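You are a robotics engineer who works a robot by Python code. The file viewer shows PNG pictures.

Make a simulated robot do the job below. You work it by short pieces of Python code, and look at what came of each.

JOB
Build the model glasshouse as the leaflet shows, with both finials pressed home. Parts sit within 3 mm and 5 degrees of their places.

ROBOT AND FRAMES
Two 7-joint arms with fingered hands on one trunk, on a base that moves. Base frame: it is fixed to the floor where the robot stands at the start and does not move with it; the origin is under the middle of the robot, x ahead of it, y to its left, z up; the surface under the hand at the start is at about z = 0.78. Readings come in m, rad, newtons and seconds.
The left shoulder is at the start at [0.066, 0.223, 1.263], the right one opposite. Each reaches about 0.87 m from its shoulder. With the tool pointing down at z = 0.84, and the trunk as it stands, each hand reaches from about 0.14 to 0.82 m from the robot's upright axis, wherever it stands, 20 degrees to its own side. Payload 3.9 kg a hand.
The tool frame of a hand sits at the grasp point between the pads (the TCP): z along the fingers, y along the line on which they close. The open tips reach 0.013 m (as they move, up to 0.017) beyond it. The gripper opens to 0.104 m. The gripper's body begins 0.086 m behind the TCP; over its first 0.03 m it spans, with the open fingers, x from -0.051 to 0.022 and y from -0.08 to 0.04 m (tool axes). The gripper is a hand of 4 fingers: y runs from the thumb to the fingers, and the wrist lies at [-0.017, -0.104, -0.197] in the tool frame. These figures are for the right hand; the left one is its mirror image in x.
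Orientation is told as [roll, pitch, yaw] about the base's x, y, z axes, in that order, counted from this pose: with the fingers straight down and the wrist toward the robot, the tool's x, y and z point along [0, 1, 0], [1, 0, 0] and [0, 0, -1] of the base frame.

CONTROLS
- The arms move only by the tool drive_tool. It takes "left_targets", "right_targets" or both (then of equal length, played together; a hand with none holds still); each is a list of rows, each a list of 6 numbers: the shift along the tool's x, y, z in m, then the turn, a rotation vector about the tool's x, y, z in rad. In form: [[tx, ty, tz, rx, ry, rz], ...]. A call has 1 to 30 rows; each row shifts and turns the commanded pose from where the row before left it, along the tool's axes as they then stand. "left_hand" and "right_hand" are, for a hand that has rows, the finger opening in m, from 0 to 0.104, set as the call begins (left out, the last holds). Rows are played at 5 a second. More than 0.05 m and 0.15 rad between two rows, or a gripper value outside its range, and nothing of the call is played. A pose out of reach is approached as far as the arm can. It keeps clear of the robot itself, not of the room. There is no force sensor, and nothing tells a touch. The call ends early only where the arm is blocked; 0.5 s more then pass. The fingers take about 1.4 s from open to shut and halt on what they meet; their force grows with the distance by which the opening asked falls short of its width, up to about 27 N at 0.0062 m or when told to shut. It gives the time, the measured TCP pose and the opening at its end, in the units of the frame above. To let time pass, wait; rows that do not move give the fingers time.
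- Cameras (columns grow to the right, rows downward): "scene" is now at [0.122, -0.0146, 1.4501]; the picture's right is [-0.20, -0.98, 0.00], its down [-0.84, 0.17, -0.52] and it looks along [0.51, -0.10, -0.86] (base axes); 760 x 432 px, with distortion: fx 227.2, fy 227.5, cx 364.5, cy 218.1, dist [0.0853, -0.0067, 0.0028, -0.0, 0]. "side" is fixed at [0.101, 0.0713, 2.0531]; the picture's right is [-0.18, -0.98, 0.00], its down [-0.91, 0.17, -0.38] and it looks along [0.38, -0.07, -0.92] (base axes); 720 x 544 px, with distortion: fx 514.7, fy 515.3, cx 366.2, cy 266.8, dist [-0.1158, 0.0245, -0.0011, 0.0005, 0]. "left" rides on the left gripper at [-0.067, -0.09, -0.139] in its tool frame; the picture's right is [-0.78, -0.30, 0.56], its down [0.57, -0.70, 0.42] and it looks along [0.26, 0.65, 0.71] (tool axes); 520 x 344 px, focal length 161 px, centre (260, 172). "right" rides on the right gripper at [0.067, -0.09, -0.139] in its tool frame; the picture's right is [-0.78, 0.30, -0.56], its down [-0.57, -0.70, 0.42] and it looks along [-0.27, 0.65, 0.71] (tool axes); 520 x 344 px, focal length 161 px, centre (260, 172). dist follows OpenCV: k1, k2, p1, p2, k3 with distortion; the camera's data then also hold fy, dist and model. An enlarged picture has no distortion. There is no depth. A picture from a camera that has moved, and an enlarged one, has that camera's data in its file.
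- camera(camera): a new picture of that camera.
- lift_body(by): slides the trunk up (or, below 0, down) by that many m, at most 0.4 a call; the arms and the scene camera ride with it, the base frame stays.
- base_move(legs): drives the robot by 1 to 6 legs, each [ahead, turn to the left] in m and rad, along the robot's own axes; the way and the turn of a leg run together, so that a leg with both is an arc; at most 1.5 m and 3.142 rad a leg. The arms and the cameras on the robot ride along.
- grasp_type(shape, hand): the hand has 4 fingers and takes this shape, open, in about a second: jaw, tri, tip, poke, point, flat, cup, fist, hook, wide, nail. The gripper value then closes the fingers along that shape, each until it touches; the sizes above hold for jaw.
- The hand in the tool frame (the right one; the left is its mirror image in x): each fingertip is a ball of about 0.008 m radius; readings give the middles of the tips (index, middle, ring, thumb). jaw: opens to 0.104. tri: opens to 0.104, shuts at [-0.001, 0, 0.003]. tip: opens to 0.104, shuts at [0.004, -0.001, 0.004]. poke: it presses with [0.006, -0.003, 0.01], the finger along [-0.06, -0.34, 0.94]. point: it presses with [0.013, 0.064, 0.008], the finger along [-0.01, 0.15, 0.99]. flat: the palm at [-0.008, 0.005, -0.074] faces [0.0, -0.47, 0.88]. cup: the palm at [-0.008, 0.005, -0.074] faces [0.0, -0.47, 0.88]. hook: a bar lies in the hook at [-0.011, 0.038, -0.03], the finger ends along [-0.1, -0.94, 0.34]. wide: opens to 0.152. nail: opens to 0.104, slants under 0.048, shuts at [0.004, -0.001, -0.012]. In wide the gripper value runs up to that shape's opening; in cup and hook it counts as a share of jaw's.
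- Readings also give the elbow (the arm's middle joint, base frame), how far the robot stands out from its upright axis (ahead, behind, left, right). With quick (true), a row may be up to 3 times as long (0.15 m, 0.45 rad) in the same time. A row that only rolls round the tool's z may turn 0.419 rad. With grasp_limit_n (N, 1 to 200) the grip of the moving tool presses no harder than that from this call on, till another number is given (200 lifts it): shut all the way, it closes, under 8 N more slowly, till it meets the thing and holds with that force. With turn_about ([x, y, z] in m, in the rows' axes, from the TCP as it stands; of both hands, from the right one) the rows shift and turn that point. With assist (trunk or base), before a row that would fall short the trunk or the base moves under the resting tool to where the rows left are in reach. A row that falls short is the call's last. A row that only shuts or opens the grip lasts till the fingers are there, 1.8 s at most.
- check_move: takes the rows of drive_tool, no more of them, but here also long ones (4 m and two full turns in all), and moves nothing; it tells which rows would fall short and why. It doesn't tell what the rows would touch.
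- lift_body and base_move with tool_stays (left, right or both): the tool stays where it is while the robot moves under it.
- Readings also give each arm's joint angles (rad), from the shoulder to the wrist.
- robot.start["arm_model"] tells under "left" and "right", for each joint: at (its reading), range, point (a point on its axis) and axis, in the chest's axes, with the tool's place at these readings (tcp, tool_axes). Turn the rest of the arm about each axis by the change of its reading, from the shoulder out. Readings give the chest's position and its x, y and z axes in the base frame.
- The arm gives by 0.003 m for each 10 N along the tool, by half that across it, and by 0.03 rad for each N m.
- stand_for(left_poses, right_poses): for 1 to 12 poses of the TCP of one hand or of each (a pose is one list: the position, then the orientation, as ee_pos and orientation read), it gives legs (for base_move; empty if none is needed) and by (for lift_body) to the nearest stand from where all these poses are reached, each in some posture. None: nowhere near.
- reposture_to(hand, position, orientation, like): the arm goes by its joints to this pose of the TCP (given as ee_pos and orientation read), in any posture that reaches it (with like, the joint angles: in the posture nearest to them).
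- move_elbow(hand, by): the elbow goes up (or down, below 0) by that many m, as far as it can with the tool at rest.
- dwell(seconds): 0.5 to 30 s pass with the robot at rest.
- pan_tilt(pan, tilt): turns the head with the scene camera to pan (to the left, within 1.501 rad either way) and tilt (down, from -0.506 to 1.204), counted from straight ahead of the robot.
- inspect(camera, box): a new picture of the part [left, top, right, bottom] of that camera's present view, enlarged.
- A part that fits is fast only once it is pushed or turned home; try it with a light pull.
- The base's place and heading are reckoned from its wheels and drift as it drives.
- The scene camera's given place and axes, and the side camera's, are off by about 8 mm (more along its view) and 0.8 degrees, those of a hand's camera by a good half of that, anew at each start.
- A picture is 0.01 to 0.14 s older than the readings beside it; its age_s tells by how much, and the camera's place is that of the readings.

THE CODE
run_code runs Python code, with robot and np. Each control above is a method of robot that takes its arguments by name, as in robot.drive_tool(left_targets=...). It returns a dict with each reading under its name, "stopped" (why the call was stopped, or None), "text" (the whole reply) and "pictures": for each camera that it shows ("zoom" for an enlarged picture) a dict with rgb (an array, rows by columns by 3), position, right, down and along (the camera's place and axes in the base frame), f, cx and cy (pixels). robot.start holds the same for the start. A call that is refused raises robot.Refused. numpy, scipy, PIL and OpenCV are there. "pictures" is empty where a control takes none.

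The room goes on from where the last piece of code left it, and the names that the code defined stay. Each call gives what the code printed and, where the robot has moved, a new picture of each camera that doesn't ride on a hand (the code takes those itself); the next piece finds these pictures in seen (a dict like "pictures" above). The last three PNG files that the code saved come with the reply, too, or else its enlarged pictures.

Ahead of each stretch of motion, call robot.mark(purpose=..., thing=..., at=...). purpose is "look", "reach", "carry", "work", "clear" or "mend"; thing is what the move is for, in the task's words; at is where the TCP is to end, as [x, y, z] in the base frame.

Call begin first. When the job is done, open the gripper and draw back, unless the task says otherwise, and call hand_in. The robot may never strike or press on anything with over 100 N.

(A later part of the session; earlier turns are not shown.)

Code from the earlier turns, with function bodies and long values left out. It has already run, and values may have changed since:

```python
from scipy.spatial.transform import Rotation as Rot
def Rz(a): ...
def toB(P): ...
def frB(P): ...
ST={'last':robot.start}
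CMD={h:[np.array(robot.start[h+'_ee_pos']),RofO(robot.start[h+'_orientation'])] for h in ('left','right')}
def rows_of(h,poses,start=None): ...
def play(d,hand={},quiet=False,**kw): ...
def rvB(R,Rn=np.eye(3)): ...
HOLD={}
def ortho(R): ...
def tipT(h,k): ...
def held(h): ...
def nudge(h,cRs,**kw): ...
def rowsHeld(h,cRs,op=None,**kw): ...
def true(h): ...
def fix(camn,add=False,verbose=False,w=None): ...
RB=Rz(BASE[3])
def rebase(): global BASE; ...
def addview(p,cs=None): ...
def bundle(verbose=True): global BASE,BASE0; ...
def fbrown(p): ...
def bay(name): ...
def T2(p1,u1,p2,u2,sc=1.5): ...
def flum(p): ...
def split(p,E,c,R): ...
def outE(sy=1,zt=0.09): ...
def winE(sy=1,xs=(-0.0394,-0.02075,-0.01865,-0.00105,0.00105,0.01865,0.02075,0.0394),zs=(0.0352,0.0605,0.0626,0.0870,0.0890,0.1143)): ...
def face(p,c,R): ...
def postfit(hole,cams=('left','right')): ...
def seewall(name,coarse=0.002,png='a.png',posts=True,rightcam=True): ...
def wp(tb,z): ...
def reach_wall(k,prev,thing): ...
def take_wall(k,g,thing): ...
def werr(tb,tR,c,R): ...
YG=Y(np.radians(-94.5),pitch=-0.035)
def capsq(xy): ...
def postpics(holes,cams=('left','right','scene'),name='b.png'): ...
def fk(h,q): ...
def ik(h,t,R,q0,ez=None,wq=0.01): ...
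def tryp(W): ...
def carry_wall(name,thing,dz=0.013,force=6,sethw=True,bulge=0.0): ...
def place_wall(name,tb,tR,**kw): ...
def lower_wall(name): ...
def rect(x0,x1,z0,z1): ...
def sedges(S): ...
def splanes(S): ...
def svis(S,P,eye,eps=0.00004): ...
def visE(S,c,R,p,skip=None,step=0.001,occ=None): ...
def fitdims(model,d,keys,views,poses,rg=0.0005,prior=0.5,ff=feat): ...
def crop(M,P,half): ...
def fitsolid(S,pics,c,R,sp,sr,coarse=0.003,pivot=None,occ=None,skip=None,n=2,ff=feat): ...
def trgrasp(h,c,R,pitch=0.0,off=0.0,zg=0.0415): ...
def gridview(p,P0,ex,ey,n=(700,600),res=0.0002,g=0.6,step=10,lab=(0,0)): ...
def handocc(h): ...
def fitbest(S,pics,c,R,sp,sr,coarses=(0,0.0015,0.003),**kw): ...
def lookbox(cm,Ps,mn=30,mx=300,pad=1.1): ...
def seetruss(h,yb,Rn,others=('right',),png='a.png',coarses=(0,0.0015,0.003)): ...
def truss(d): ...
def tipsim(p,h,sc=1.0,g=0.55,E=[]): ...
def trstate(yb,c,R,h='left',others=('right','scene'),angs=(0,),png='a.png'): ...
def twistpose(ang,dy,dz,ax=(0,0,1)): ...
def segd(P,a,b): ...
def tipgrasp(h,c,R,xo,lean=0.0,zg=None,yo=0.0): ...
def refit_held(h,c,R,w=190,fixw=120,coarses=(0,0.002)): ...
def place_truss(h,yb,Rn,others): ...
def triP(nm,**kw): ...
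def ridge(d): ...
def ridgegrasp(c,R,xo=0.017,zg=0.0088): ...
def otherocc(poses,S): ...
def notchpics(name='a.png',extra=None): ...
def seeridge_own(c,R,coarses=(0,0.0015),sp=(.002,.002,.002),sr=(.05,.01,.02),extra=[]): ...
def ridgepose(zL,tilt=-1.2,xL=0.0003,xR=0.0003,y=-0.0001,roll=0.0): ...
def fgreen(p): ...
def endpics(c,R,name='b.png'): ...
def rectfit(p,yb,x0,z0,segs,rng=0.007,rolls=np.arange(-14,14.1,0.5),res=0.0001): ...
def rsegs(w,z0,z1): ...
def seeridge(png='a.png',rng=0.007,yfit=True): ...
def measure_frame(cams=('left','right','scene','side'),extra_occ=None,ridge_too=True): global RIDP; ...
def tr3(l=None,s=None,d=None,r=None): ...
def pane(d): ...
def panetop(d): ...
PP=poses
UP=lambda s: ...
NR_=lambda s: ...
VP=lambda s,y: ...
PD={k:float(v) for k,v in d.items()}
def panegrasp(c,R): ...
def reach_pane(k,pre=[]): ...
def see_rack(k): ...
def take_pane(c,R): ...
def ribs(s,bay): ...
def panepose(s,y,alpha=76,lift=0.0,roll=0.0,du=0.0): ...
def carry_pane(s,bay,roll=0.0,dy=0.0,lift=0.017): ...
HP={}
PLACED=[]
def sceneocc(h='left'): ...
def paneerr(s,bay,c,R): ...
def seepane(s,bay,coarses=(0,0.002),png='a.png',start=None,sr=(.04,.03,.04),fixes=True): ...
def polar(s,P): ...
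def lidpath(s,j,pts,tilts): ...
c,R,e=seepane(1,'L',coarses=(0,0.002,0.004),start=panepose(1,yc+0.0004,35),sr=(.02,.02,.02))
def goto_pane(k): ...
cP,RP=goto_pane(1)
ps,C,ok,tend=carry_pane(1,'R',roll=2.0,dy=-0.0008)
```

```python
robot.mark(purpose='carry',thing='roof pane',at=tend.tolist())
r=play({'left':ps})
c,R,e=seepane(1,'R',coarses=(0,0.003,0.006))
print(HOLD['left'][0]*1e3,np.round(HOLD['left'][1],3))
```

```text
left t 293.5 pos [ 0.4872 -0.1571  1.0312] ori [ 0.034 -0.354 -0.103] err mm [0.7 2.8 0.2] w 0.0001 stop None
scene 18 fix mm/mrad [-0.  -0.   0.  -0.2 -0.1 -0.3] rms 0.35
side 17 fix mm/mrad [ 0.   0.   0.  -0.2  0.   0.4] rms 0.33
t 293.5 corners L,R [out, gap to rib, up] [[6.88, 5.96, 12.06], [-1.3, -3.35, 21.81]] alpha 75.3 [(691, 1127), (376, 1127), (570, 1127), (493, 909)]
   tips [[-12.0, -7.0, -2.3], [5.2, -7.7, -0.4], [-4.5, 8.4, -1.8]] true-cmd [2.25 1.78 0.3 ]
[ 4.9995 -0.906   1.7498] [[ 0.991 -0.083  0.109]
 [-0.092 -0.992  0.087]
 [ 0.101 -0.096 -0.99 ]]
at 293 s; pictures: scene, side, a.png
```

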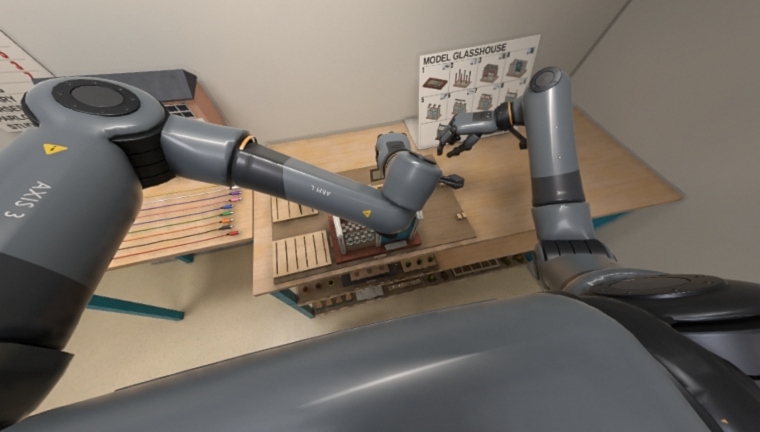

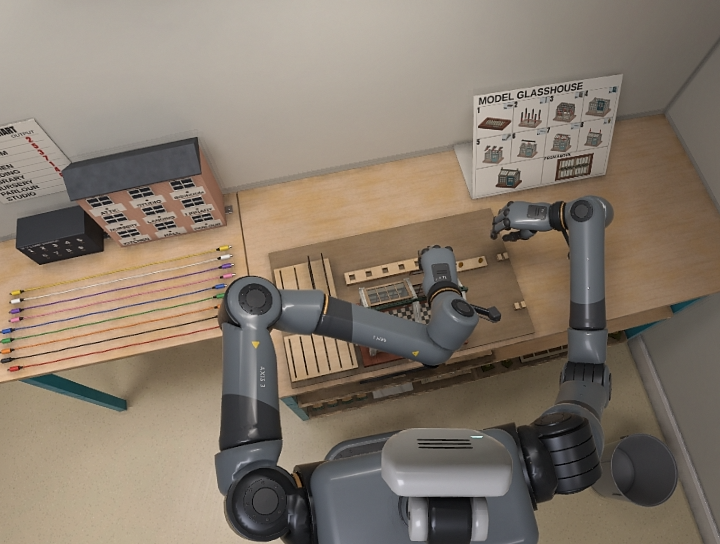

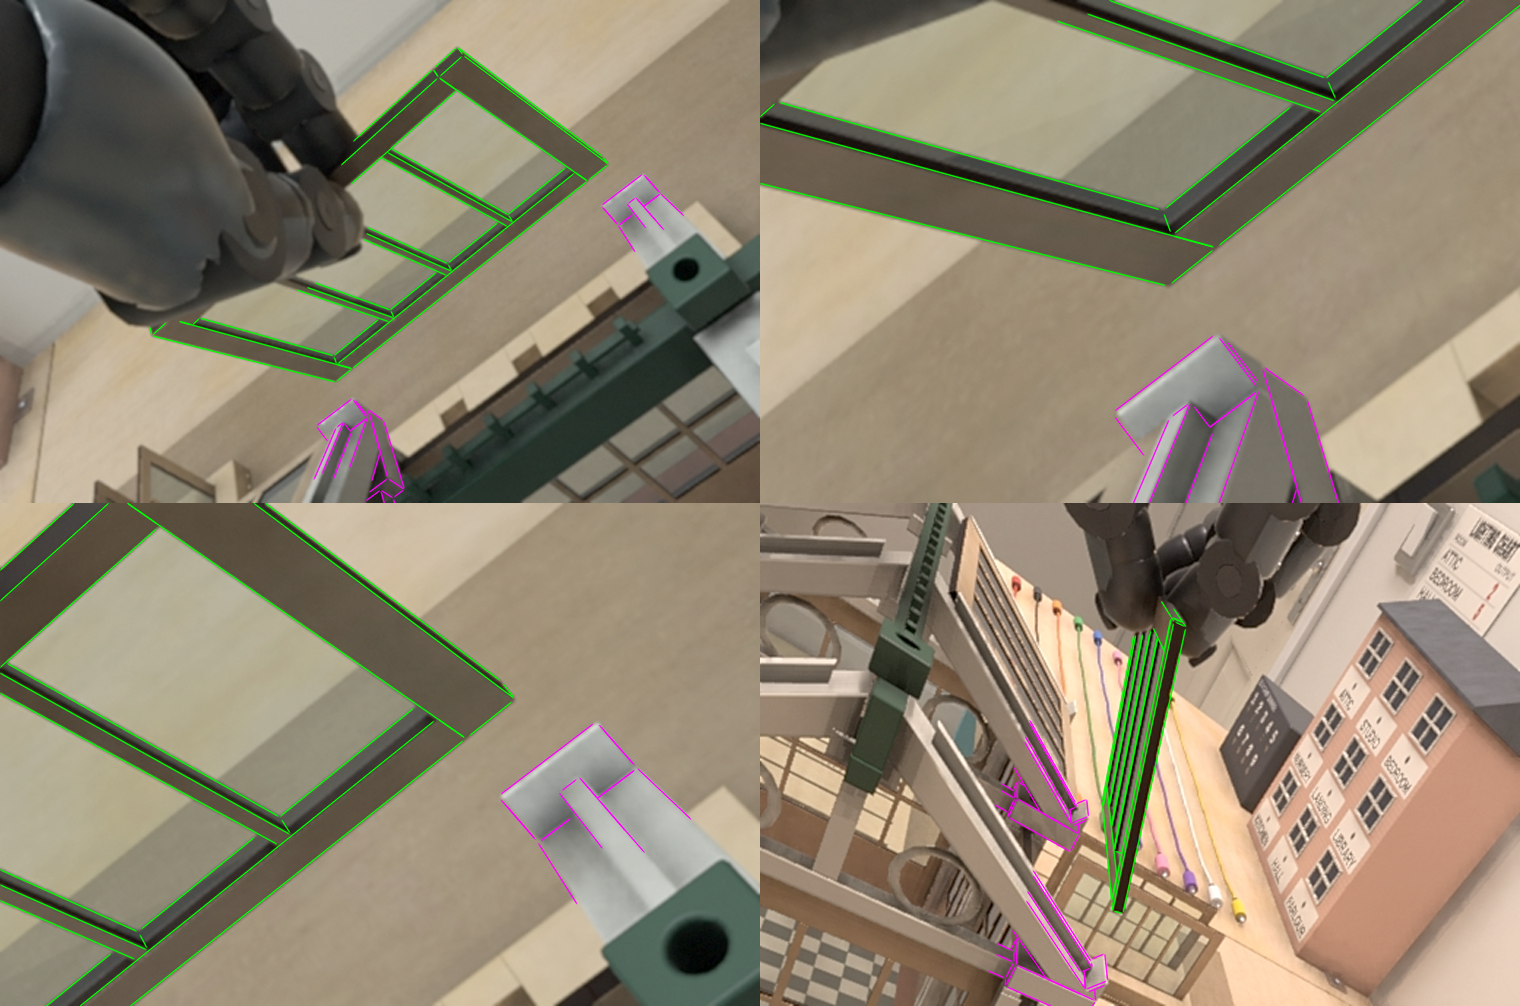

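```python
yl,yr=ribs(1,'R');yc=(yl+yr)/2
r=nudge('left',[panepose(1,yc-0.0006,alpha=77,lift=0.011,roll=2.0),panepose(1,yc-0.0006,alpha=77,lift=0.0065,roll=2.0)],v=0.008,w=0.05,rad=0.002)
c,R,e=seepane(1,'R')
```

```text
left t 294.5 pos [ 0.487  -0.1602  1.0226] ori [ 0.096 -0.314 -0.049] err mm [ 1.4  1.2 -0.3] w 0.0001 stop None
side 21 fix mm/mrad [ 0.  -0.   0.  -0.1  0.1  1.1] rms 0.36
t 294.5 corners L,R [out, gap to rib, up] [[0.07, 1.74, 6.91], [-0.39, 0.12, 10.48]] alpha 76.9 [(728, 1127), (397, 1127), (560, 1127), (520, 1090)]
   tips [[-12.1, -6.7, -2.1], [5.1, -7.5, -0.2], [-4.6, 8.6, -1.7]] true-cmd [2.19 1.56 0.92]
at 295 s; pictures: scene, side, a.png
```

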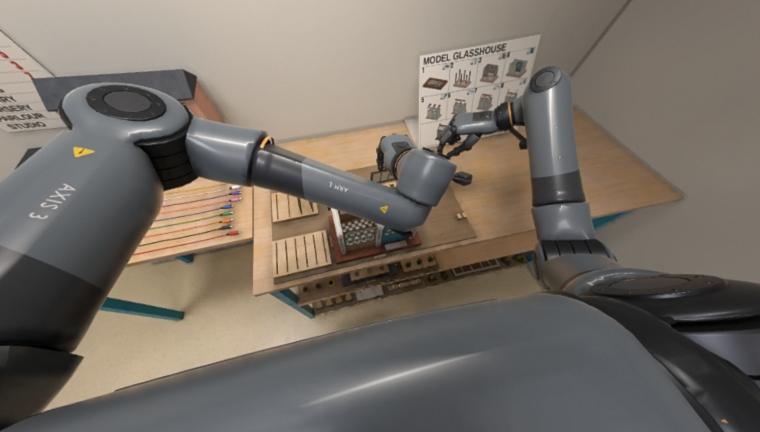

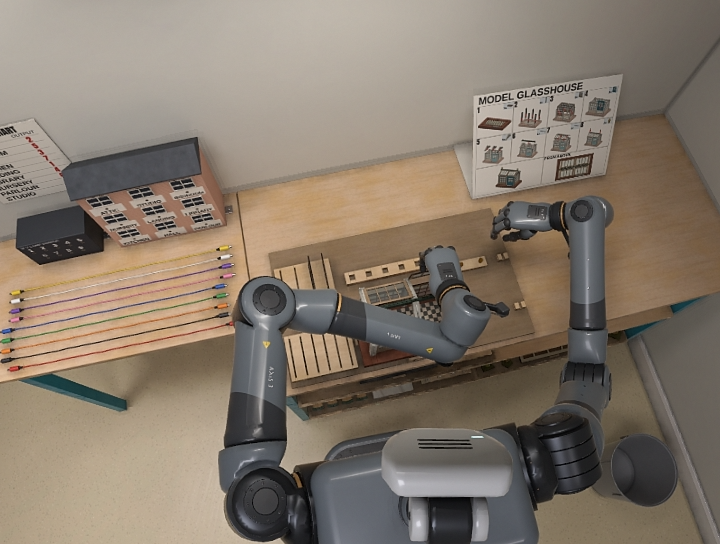

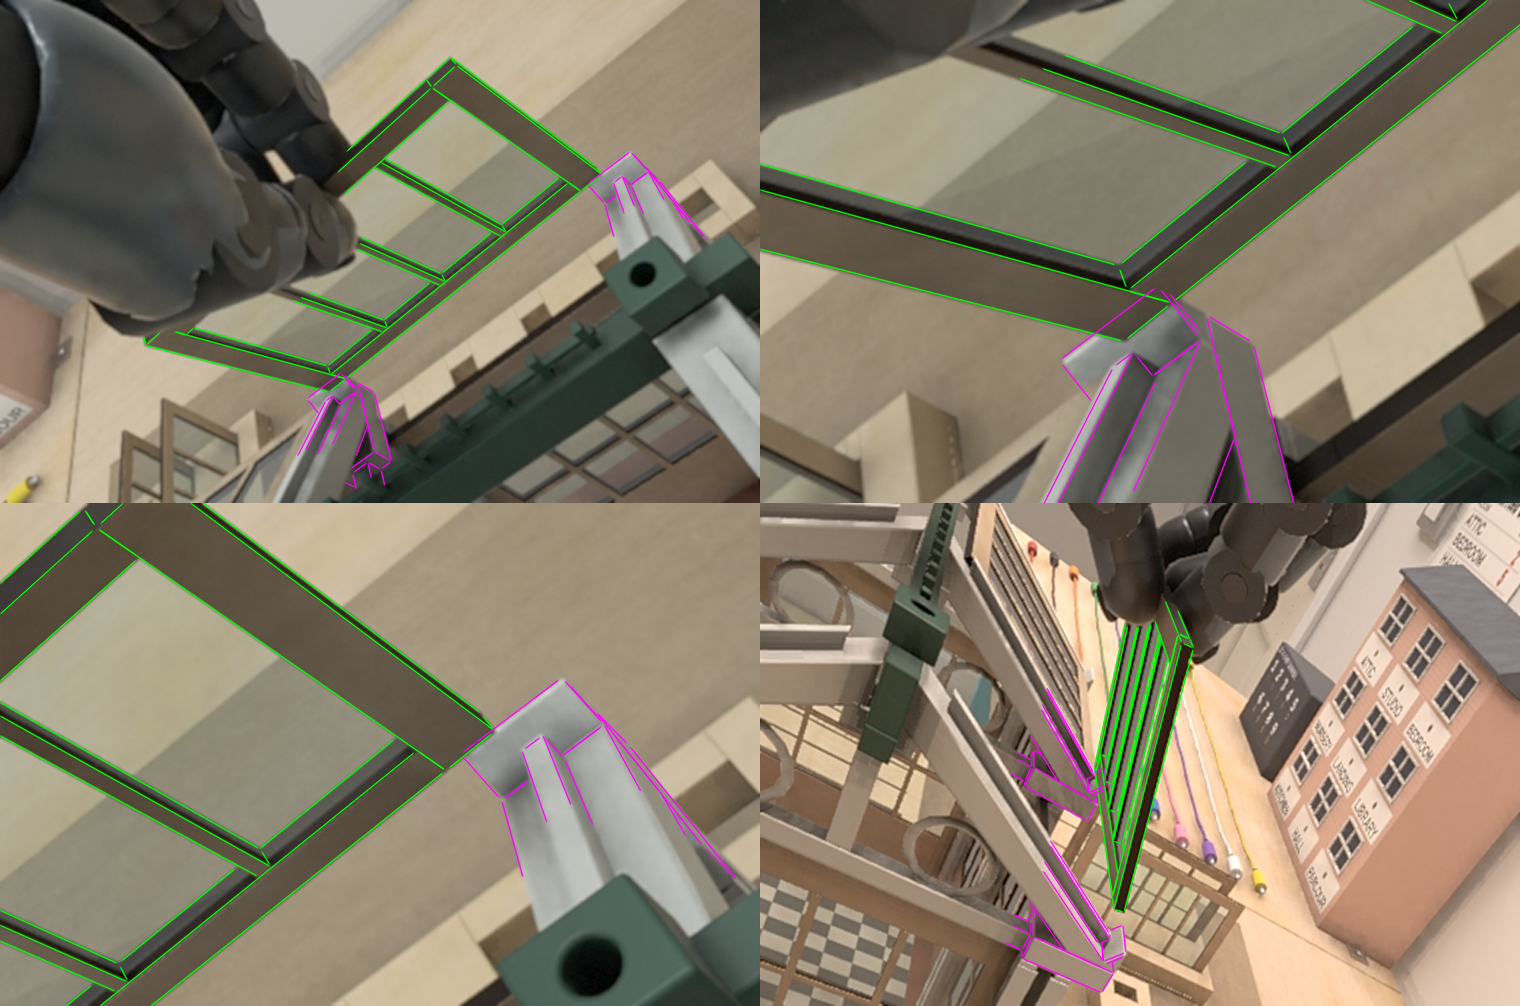

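```python
r=rowsHeld('left',[panepose(1,yc-0.0005,alpha=77,lift=0.0045,roll=2.0,du=0.0002),panepose(1,yc,alpha=77,lift=0.0025,roll=2.0,du=0.0002),panepose(1,yc+0.0004,alpha=77,lift=0.0012,roll=1.9,du=0.0002)])
c,R,e=seepane(1,'R')
```

```text
left t 295.4 pos [ 0.4867 -0.1599  1.0184] ori [ 0.098 -0.305 -0.048] err mm [1.5 0.5 1.3] w 0.0001 stop None
scene 22 fix mm/mrad [ 0.   0.   0.  -0.3  0.1 -0.2] rms 0.3
side 20 fix mm/mrad [ 0.   0.   0.  -0.2  0.   0.2] rms 0.25
t 295.4 corners L,R [out, gap to rib, up] [[-0.99, 1.23, 1.15], [-1.57, 0.63, 4.6]] alpha 77.4 [(670, 1128), (381, 1128), (559, 1128), (529, 1074)]
   tips [[-12.1, -6.9, -2.3], [5.1, -7.6, -0.3], [-4.6, 8.5, -1.8]] true-cmd [2.14 0.99 0.88]
at 295 s; pictures: scene, side, a.png
```

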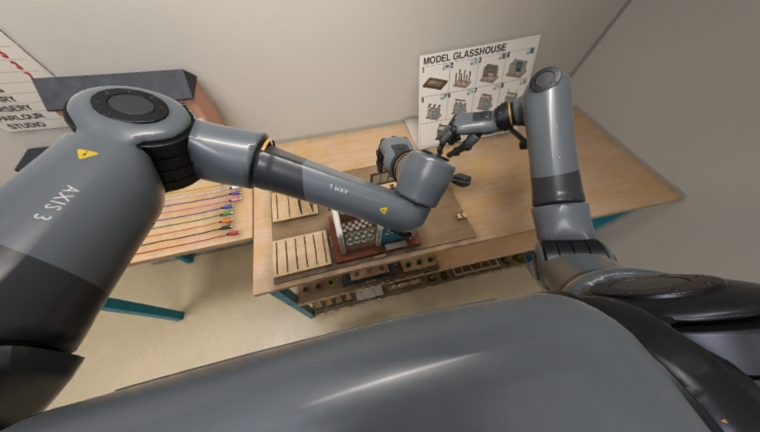

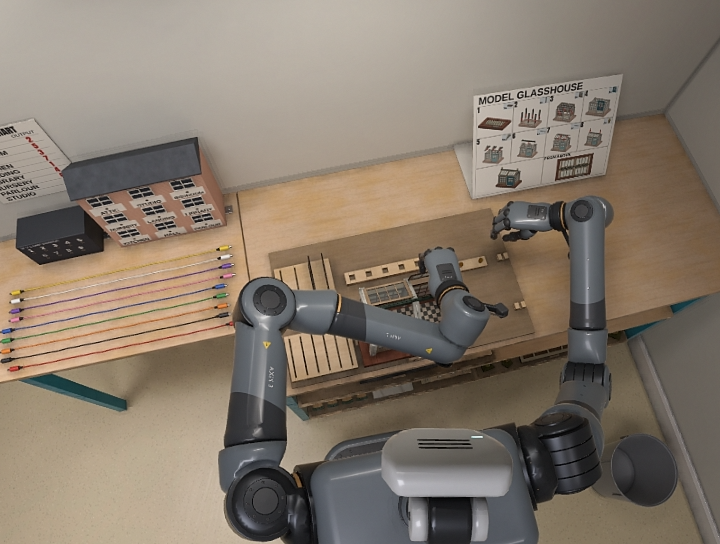

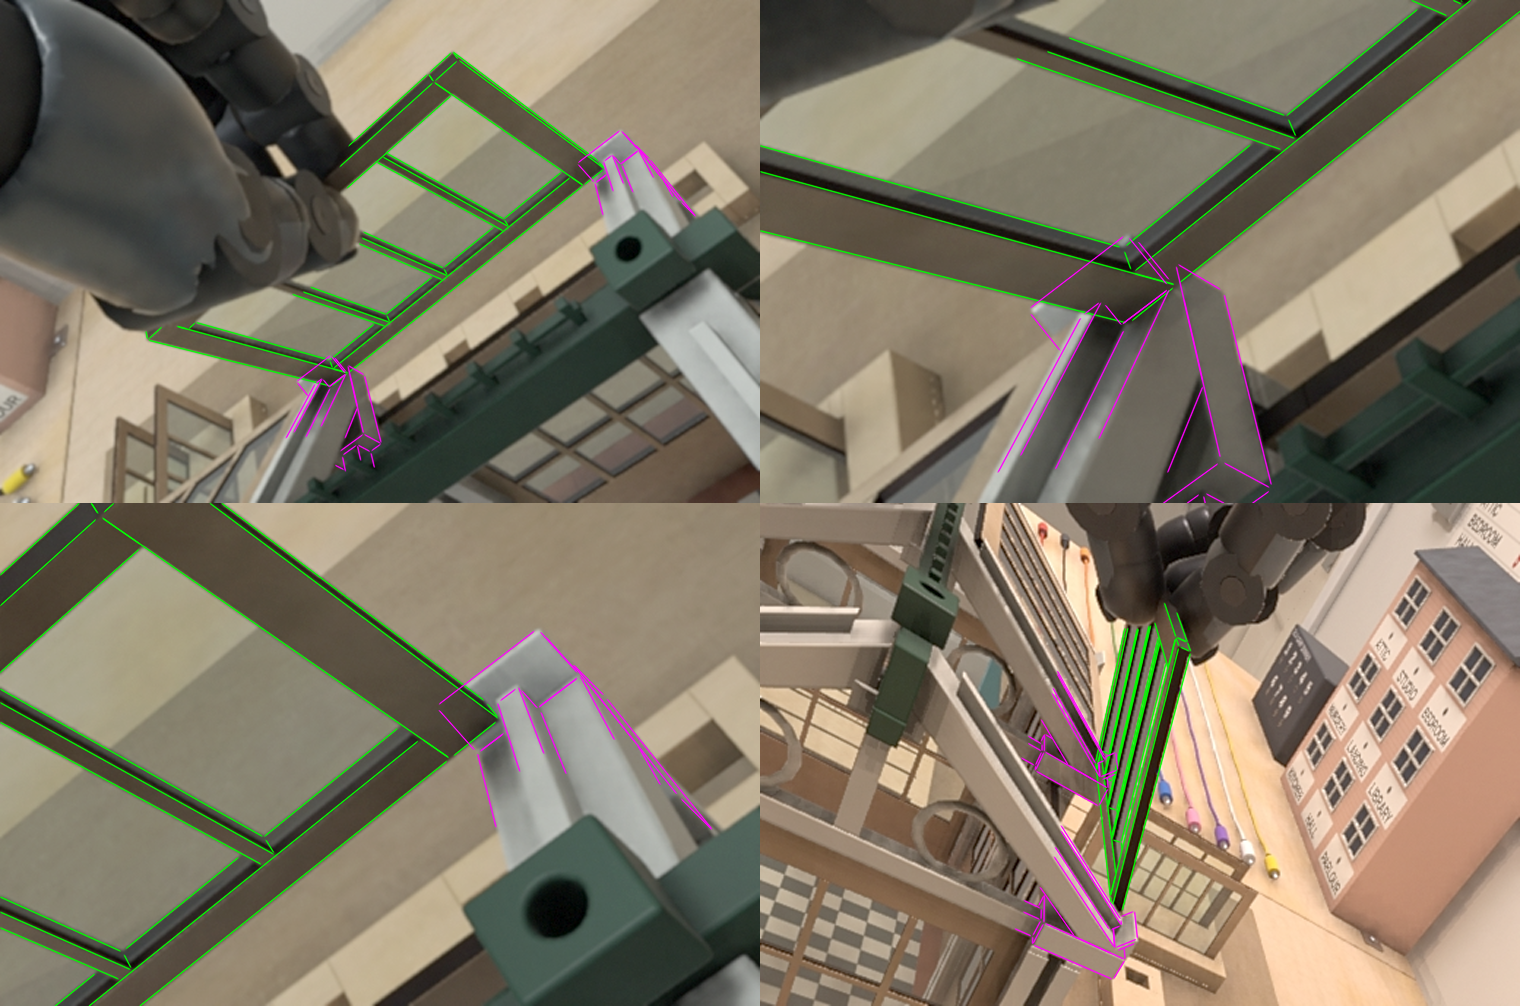

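```python
r=rowsHeld('left',[panepose(1,yc+0.0002,alpha=77,lift=0.0011,roll=1.0,du=0.0003),panepose(1,yc+0.0001,alpha=77,lift=0.0008,roll=0.0,du=0.0002)])
c,R,e=seepane(1,'R')
print([np.round(polar(1,tipT('left',j)),1) for j in range(4)])
```

```text
left t 296.3 pos [ 0.4873 -0.1605  1.0164] ori [ 0.141 -0.316 -0.061] err mm [1.4 1.9 1.5] w 0.0001 stop None
scene 24 fix mm/mrad [-0.  -0.   0.  -0.2 -0.1  0.1] rms 0.26
side 23 fix mm/mrad [-0.  -0.  -0.  -0.2 -0.   0. ] rms 0.24
t 296.3 corners L,R [out, gap to rib, up] [[0.55, 0.51, 1.14], [-0.08, 1.29, 0.95]] alpha 76.7 [(638, 1127), (379, 1127), (545, 1127), (542, 1014)]
   tips [[-12.0, -7.0, -2.3], [5.2, -7.7, -0.3], [-4.6, 8.4, -1.8]] true-cmd [2.24 1.29 0.9 ]
[array([ 67.6,  83.6, -64. ]), array([ 69.7,  84.1, -46.8]), array([ 74.4,  81.8, -27.8]), array([ 68. ,  70.6, -56.4])]
at 296 s; pictures: scene, side, a.png
```

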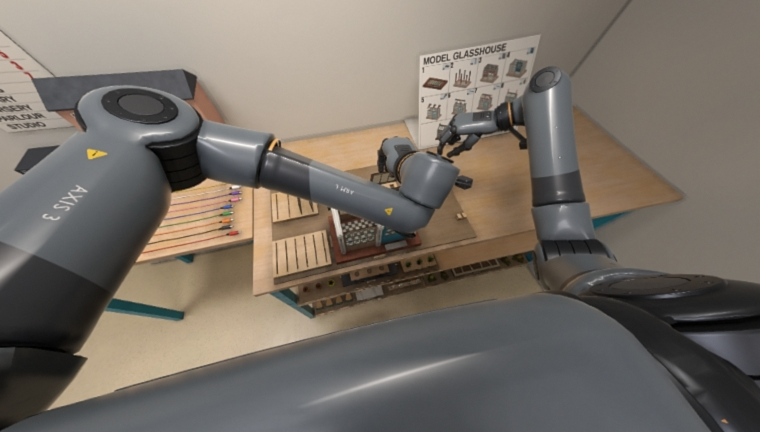

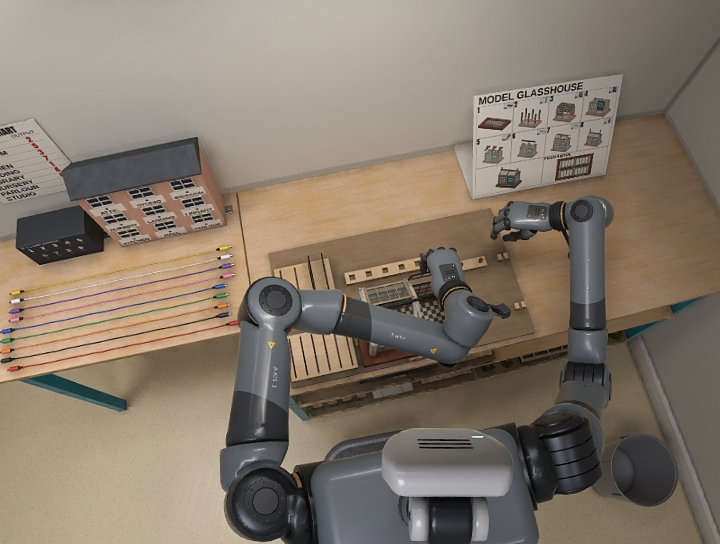

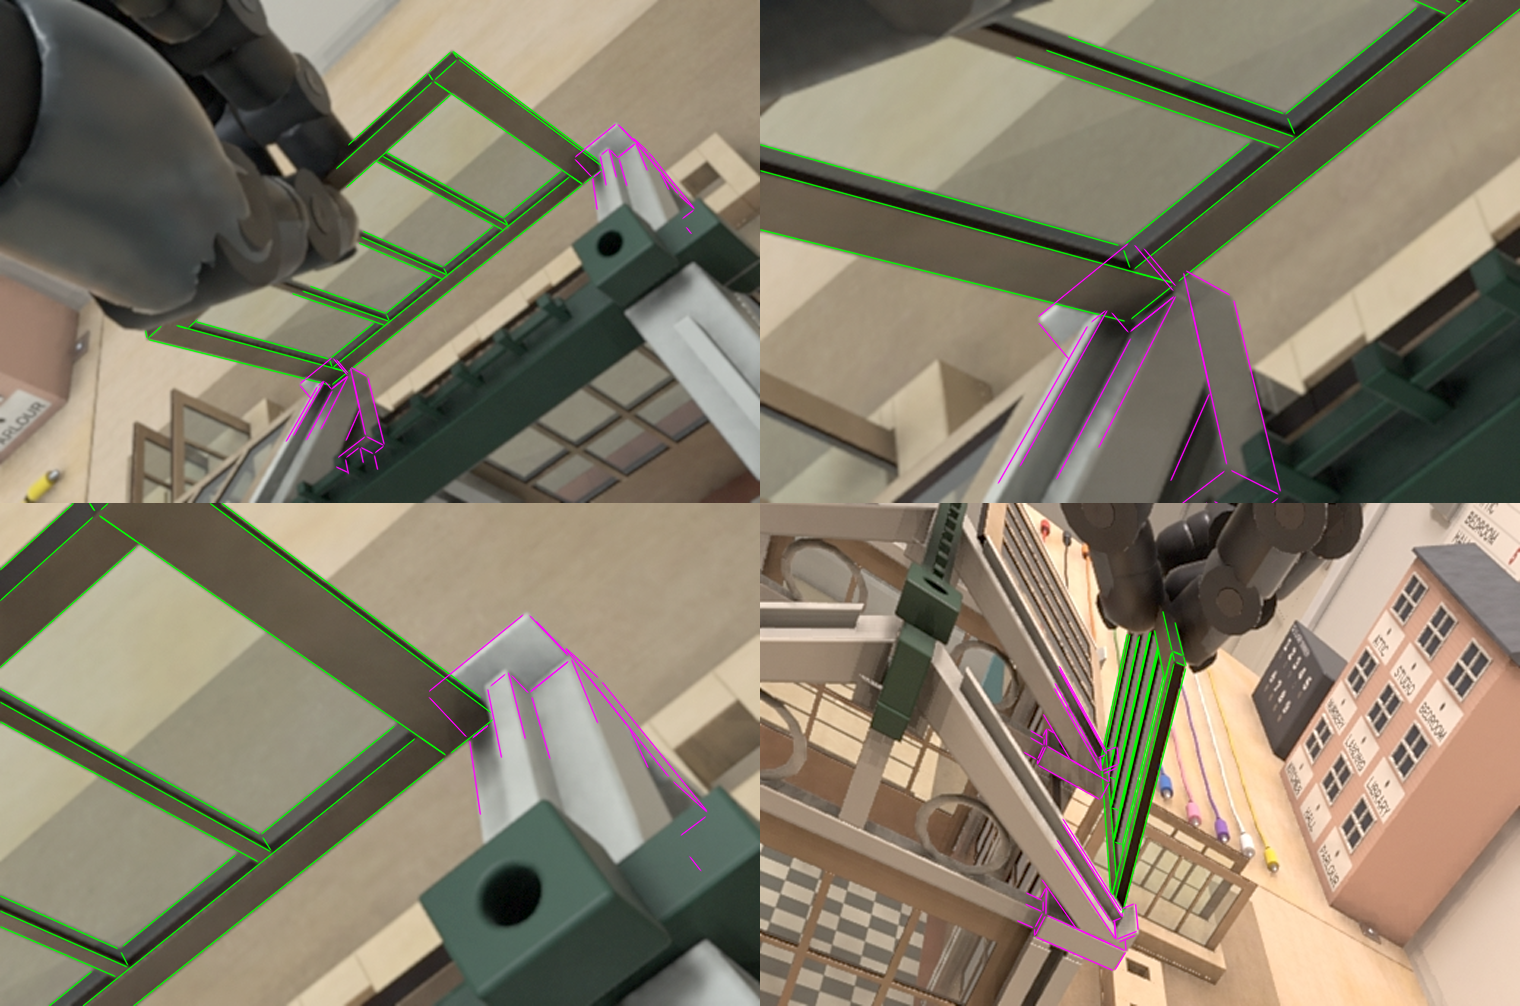

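```python
p0,R0c=CMD['left'];d=held('left')[1][:,2]
r=play({'left':[(p0-d*k_,R0c) for k_ in(0.0011,0.0024,0.0035)]},{'left':0.015})
c,R,e=seepane(1,'R',coarses=(0,0.003,0.006),start=panepose(1,yc,alpha=71.5))
print([np.round(polar(1,tipT('left',j)),1) for j in range(4)])
```

```text
left t 297.3 pos [ 0.4874 -0.162   1.0126] ori [ 0.141 -0.316 -0.061] err mm [0.6 0.4 1.1] w 0.0108 stop None
side 24 fix mm/mrad [ 0.  -0.   0.  -0.1  0.1  1. ] rms 0.33
t 297.3 corners L,R [out, gap to rib, up] [[0.36, 0.84, -0.34], [0.17, 0.96, -0.12]] alpha 72.0 [(609, 1126), (333, 1126), (572, 1126), (555, 981)]
   tips [[-14.1, -19.3, -4.8], [4.3, -20.8, -4.7], [-4.3, 9.4, -3.7]] true-cmd [1.84 0.8  0.95]
[array([ 66.5,  89.9, -66.1]), array([ 67.1,  91.1, -47.8]), array([ 72.9,  88.4, -29.4]), array([ 65. ,  64.7, -56.4])]
at 297 s; pictures: scene, side, a.png
```

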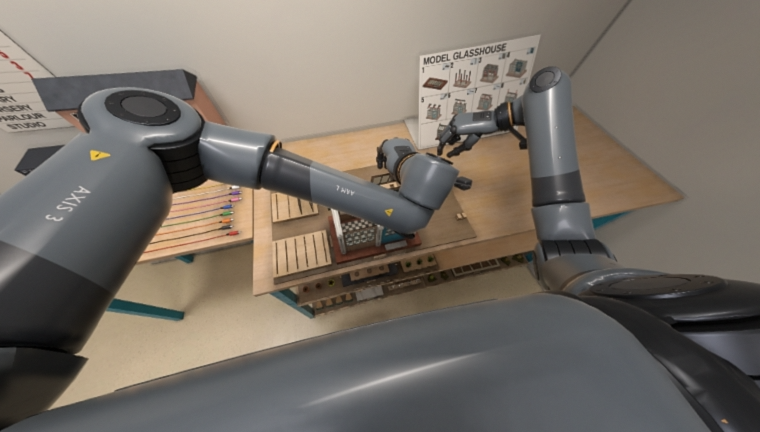

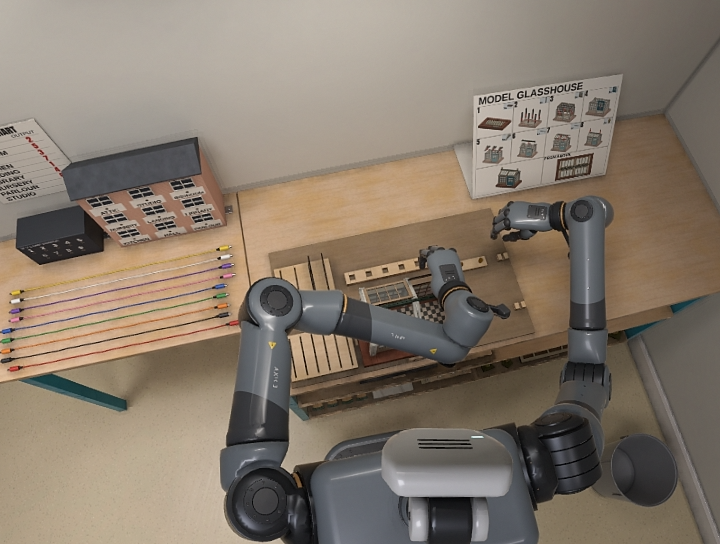

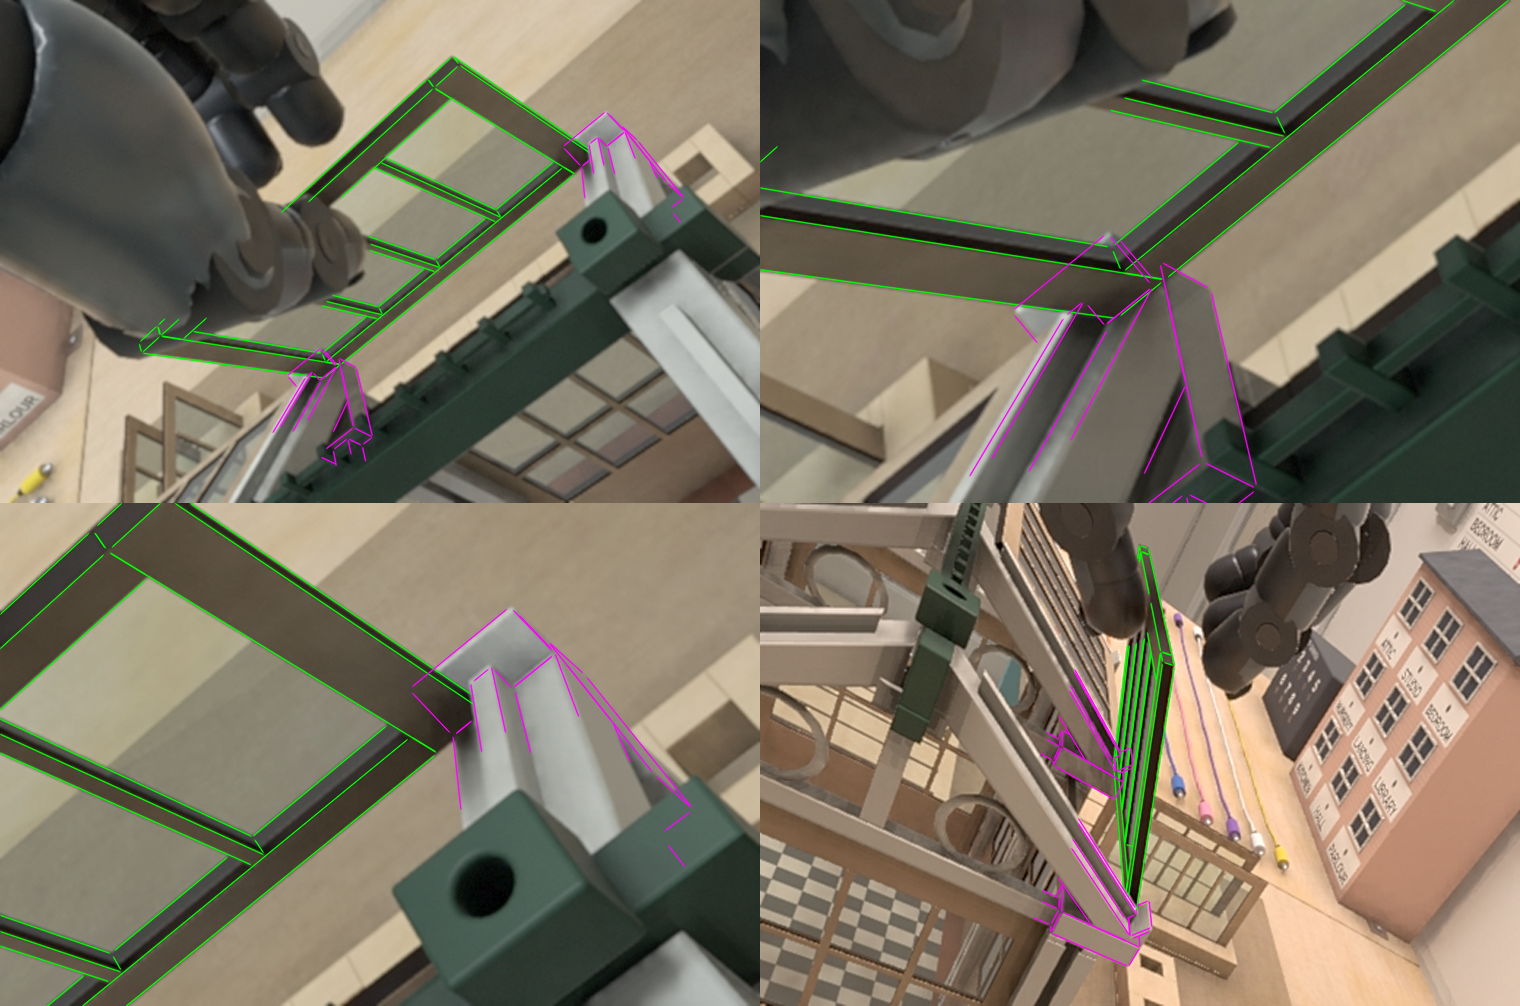

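```python
pts=[(65,62.5),(64.8,59),(64.5,55),(65,51),(66.5,48),(69,46.7),(71,46),(73,46.9),(75,48),(77.5,49.6),(81,52)]
tl=[-.27,-.19,-.10,-.02,.05,.08,.08,.08,.08,.08,.08]
ps,cur=lidpath(1,3,pts,tl);print(cur)
rr=robot.check_move(left_targets=rows_of('left',ps));print(rr['text'][:60])
if 'every row' in rr['text']:
    r=play({'left':ps})
    c,R,e=seepane(1,'R',coarses=(0,.002,.004),start=panepose(1,yc,35),sr=(.02,.02,.02))
    print([np.round(polar(1,tipT('left',j)),1) for j in range(4)])
```

```text
-0.3310063777290483
every row is in reach
left fingertips at the last pose, as n
left t 300.1 pos [ 0.4666 -0.1618  1.0107] ori [ 0.097  0.096 -0.054] err mm [0.2 1.4 0. ] w 0.0135 stop None
side no checker 5
t 300.1 corners L,R [out, gap to rib, up] [[0.24, 0.89, 0.26], [0.17, 0.9, 0.71]] alpha 34.7 [(517, 1045), (241, 1045), (423, 1045), (570, 1260)]
   tips [[-13.9, -33.7, -15.8], [4.1, -36.4, -16.7], [-3.9, -21.0, 10.7]] true-cmd [1.47 1.11 0.25]
[array([ 62.3,  69.2, -66. ]), array([ 63.1,  71.6, -47.9]), array([ 68.4,  75.7, -28. ]), array([ 81.1,  50.9, -55.9])]
at 300 s; pictures: scene, side, a.png
```

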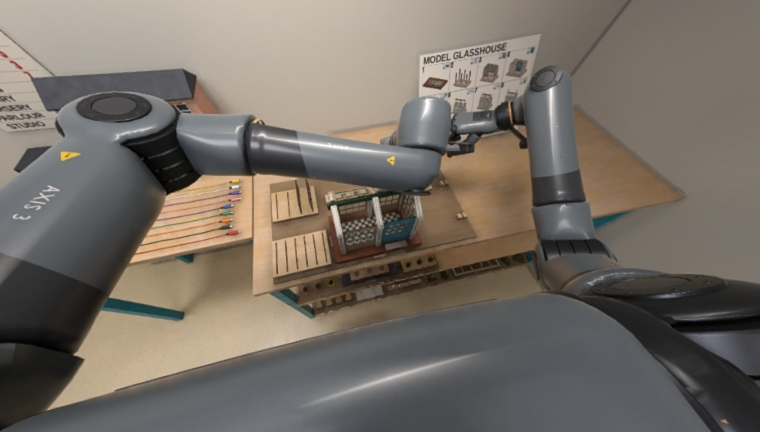

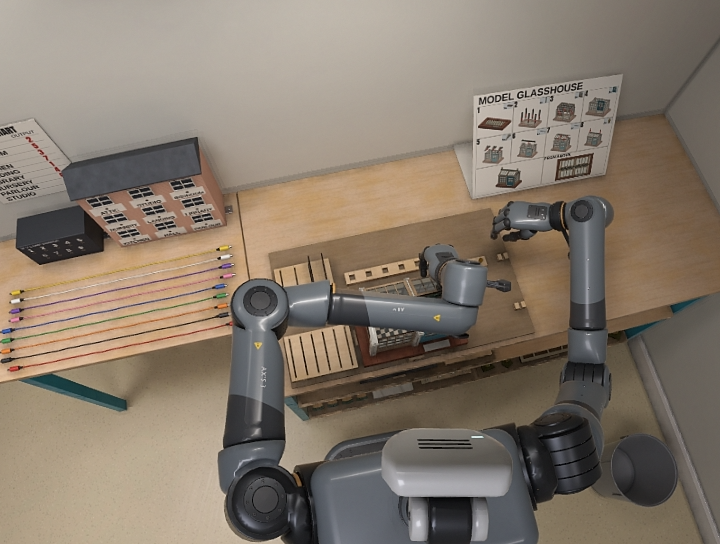

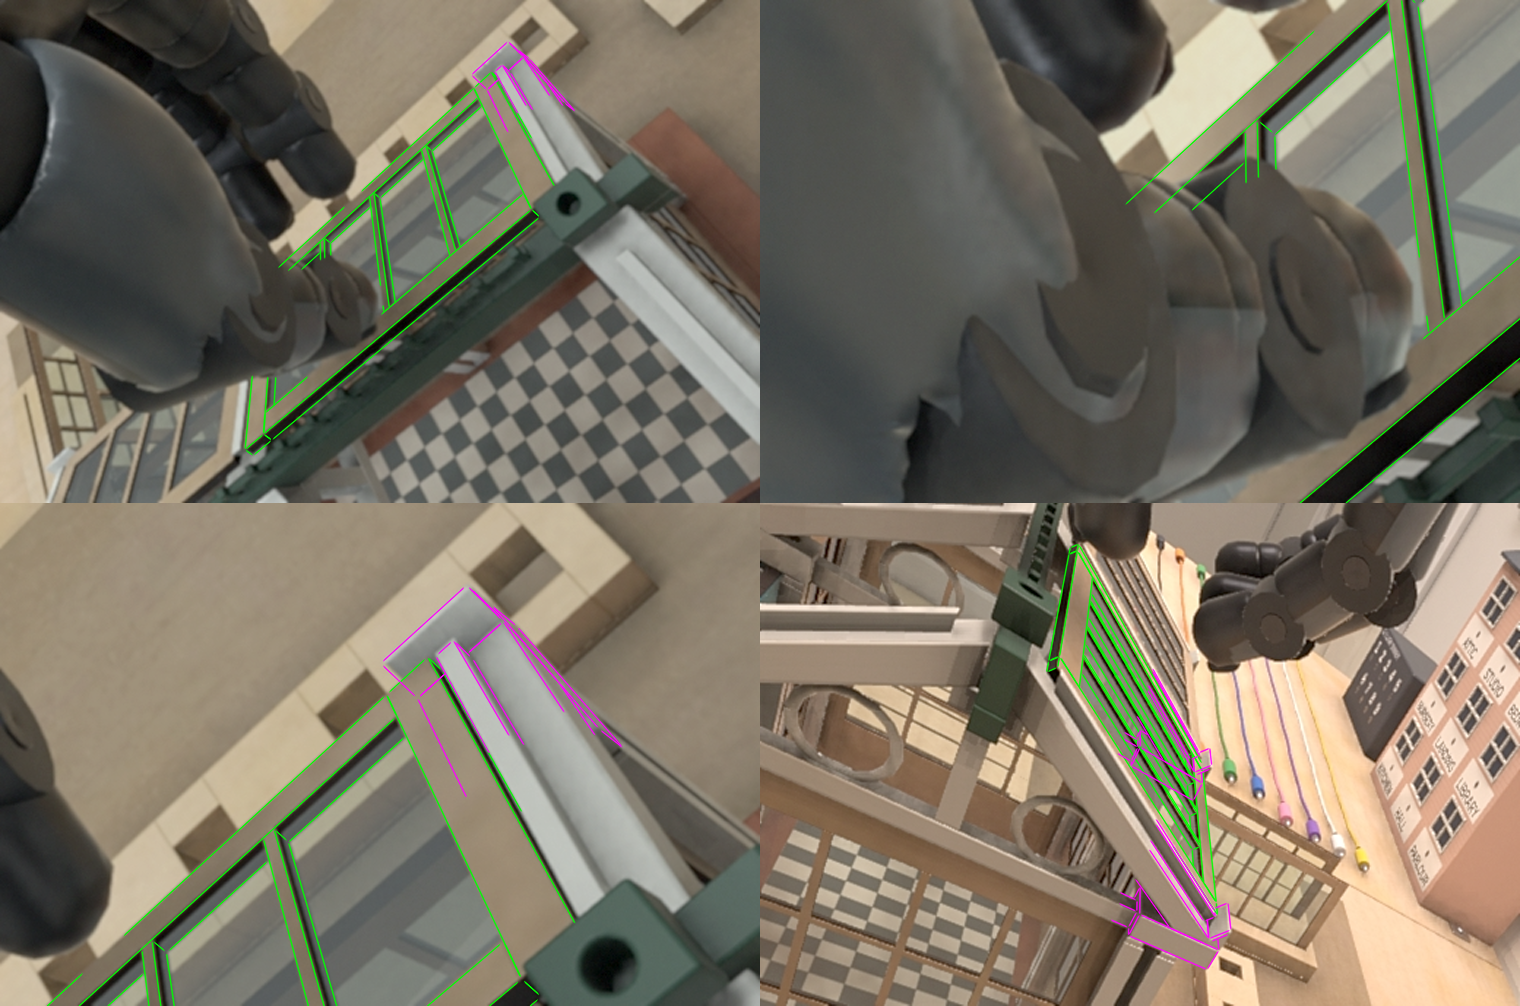

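```python
PLACED.append((c,R));HP['R2']=HOLD['left'][1]
panepose_old=panepose
def panepose(s,y,alpha=76,lift=0.0,roll=0.0,du=0.0):
    be=np.radians(alpha-35);t=2*PD['t']*1e-3
    Bm=VP(s,y)+UP(s)*(t*np.sin(be)/2+du)+NR_(s)*t*np.cos(be)/2+[0,0,lift]
    R0=Rot.from_rotvec([0,-s*np.radians(90-alpha),0]).as_matrix()
    R=R0@Rz(s*np.pi/2)@Rot.from_rotvec([0,np.radians(roll*s),0]).as_matrix()
    Bm=Bm+R0[:,2]*abs(np.sin(np.radians(roll)))*PD['L']*1e-3
    return frB(Bm+R[:,2]*PD['H']*1e-3),RB@R
def paneerr(s,bay,c,R):
    yl,yr=ribs(s,bay);H=PD['H']*1e-3;L=PD['L']*1e-3;d_=RB.T@R[:,2];al=np.degrees(np.arctan2(d_[2],-s*d_[0]));out=[]
    c0,R0=panepose(s,0,alpha=al);B0=toB(c0-R0[:,2]*H)
    for e_,yy in((1,yl),(-1,yr)):
        P=toB(c+R@[e_*s*L,0,-H]);out.append([s*(P[0]-B0[0]),e_*(yy-P[1]),P[2]-B0[2]])
    return np.array(out),al
Hh=(np.array([0.005,-0.001,0.001]),ortho((HP['R']+np.array([[0.991,-0.083,0.109],[-0.092,-0.992,0.087],[0.101,-0.096,-0.99]]))/2))
HP['R']=Hh[1]
def tf(c,R): Rt=R@Hh[1].T;return c-Rt@Hh[0],Rt
for bay in 'RL':
    yl,yr=ribs(-1,bay);t1,R1=tf(*panepose(-1,(yl+yr)/2,lift=0.01))
    g=panegrasp(*PP[2]);Q=Rot.from_rotvec(RB[:,1]*-1*0.41).as_matrix()
    W=[(g+[0,0,0.2],YG),(g,YG),(g+[0,0,0.2],YG),(t1+[0,0,0.04],R1),(t1,R1),(t1+RB@[0.02,0,-0.005],Q@R1)]
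    rr=robot.check_move(left_targets=rows_of('left',W));print(bay,t1,rr['text'][:700]);print({k:v for k,v in rr.items() if k not in('text','pictures')})
```

```text
R [ 0.3924 -0.1545  1.024 ] every row is in reach
left fingertips at the last pose, as now bent (base frame): [[0.399, -0.144, 1.015], [0.398, -0.163, 1.016], [0.396, -0.182, 1.021], [0.429, -0.154, 1.018]]
{'stopped': None, 'every row is in reach': '', 'left fingertips at the last pose, as now bent (base frame)': [[0.399, -0.144, 1.015], [0.398, -0.163, 1.016], [0.396, -0.182, 1.021], [0.429, -0.154, 1.018]]}
L [ 0.3881 -0.0504  1.024 ] every row is in reach
left fingertips at the last pose, as now bent (base frame): [[0.395, -0.04, 1.014], [0.393, -0.059, 1.015], [0.392, -0.078, 1.02], [0.425, -0.05, 1.018]]
{'stopped': None, 'every row is in reach': '', 'left fingertips at the last pose, as now bent (base frame)': [[0.395, -0.04, 1.014], [0.393, -0.059, 1.015], [0.392, -0.078, 1.02], [0.425, -0.05, 1.018]]}
at 300 s; pictures: scene, side
```

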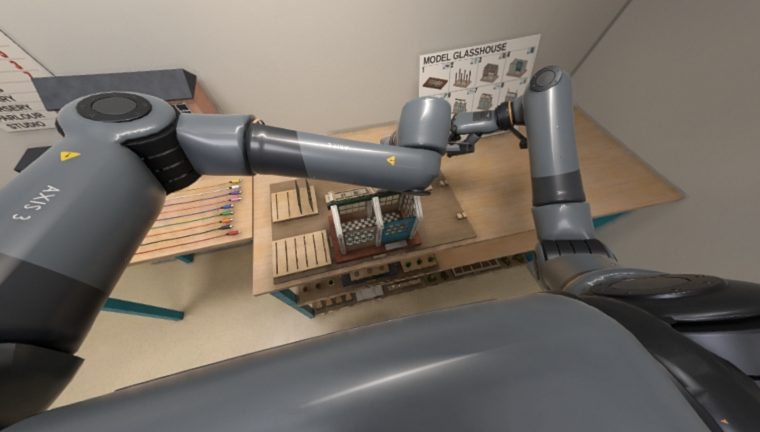

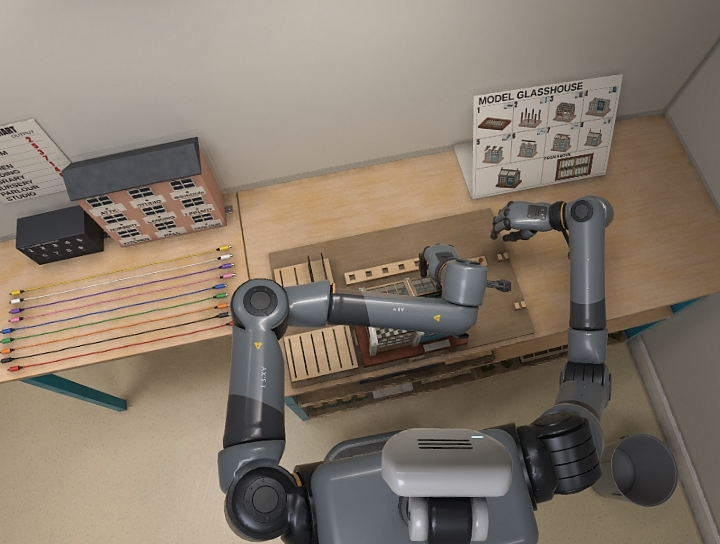

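```python
cP,RP=goto_pane(2)
print(toB(cP)*1e3,np.degrees(rvB(RP)))
measure_frame()
for s_ in(1,-1):
    for b_ in'LR': print(s_,b_,np.round(np.array(ribs(s_,b_))*1e3,2),np.round(-np.diff(ribs(s_,b_))*1e3,2))
```

```text
left t 303.9 pos [0.5874 0.1146 0.8863] ori [-0.001 -0.034 -1.606] err mm [ 0.2  0.4 -0.3] w 0.0127 stop None
pane [163.9881 210.9774  51.0211] was [163.6469 216.691   50.2809] [(425, 707)]
tips [[-12.9, -8.9, 20.4], [6.1, -10.1, 19.7], [26.4, -13.2, 23.5], [-1.6, 18.1, 18.8]]
[163.9881 210.9774  51.0211] [ 1.9625 -0.5161  0.5579]
truss [ 0.1  -0.09  0.73] [-0.09  0.16  0.33] rib y at near/far eave, apex [-0.41  0.28 -0.01] [(261, 1257), (360, 1074), (781, 994), (280, 1091)]
truss [0.31 0.51 0.81] [-0.03 -0.07 -0.2 ] rib y at near/far eave, apex [0.72 0.3  0.53] [(147, 813), (459, 1141), (369, 1187), (565, 1205)]
truss [0.13 0.18 0.74] [ 0.03 -0.12 -0.53] rib y at near/far eave, apex [ 0.73 -0.39  0.16] [(240, 825), (634, 1346), (643, 1239), (838, 1240)]
ridge [ 0.78  0.32 -0.6 ] [-0.3  -0.45 -0.09] [(187, 817), (147, 817), (319, 846), (247, 846), (5, 716), (128, 714)]
1 L [103.47   1.8 ] [101.67]
1 R [  -1.2  -103.58] [102.38]
-1 L [102.78   2.22] [100.56]
-1 R [  -0.78 -102.46] [101.68]
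at 304 s; pictures: scene, side, a.png
```

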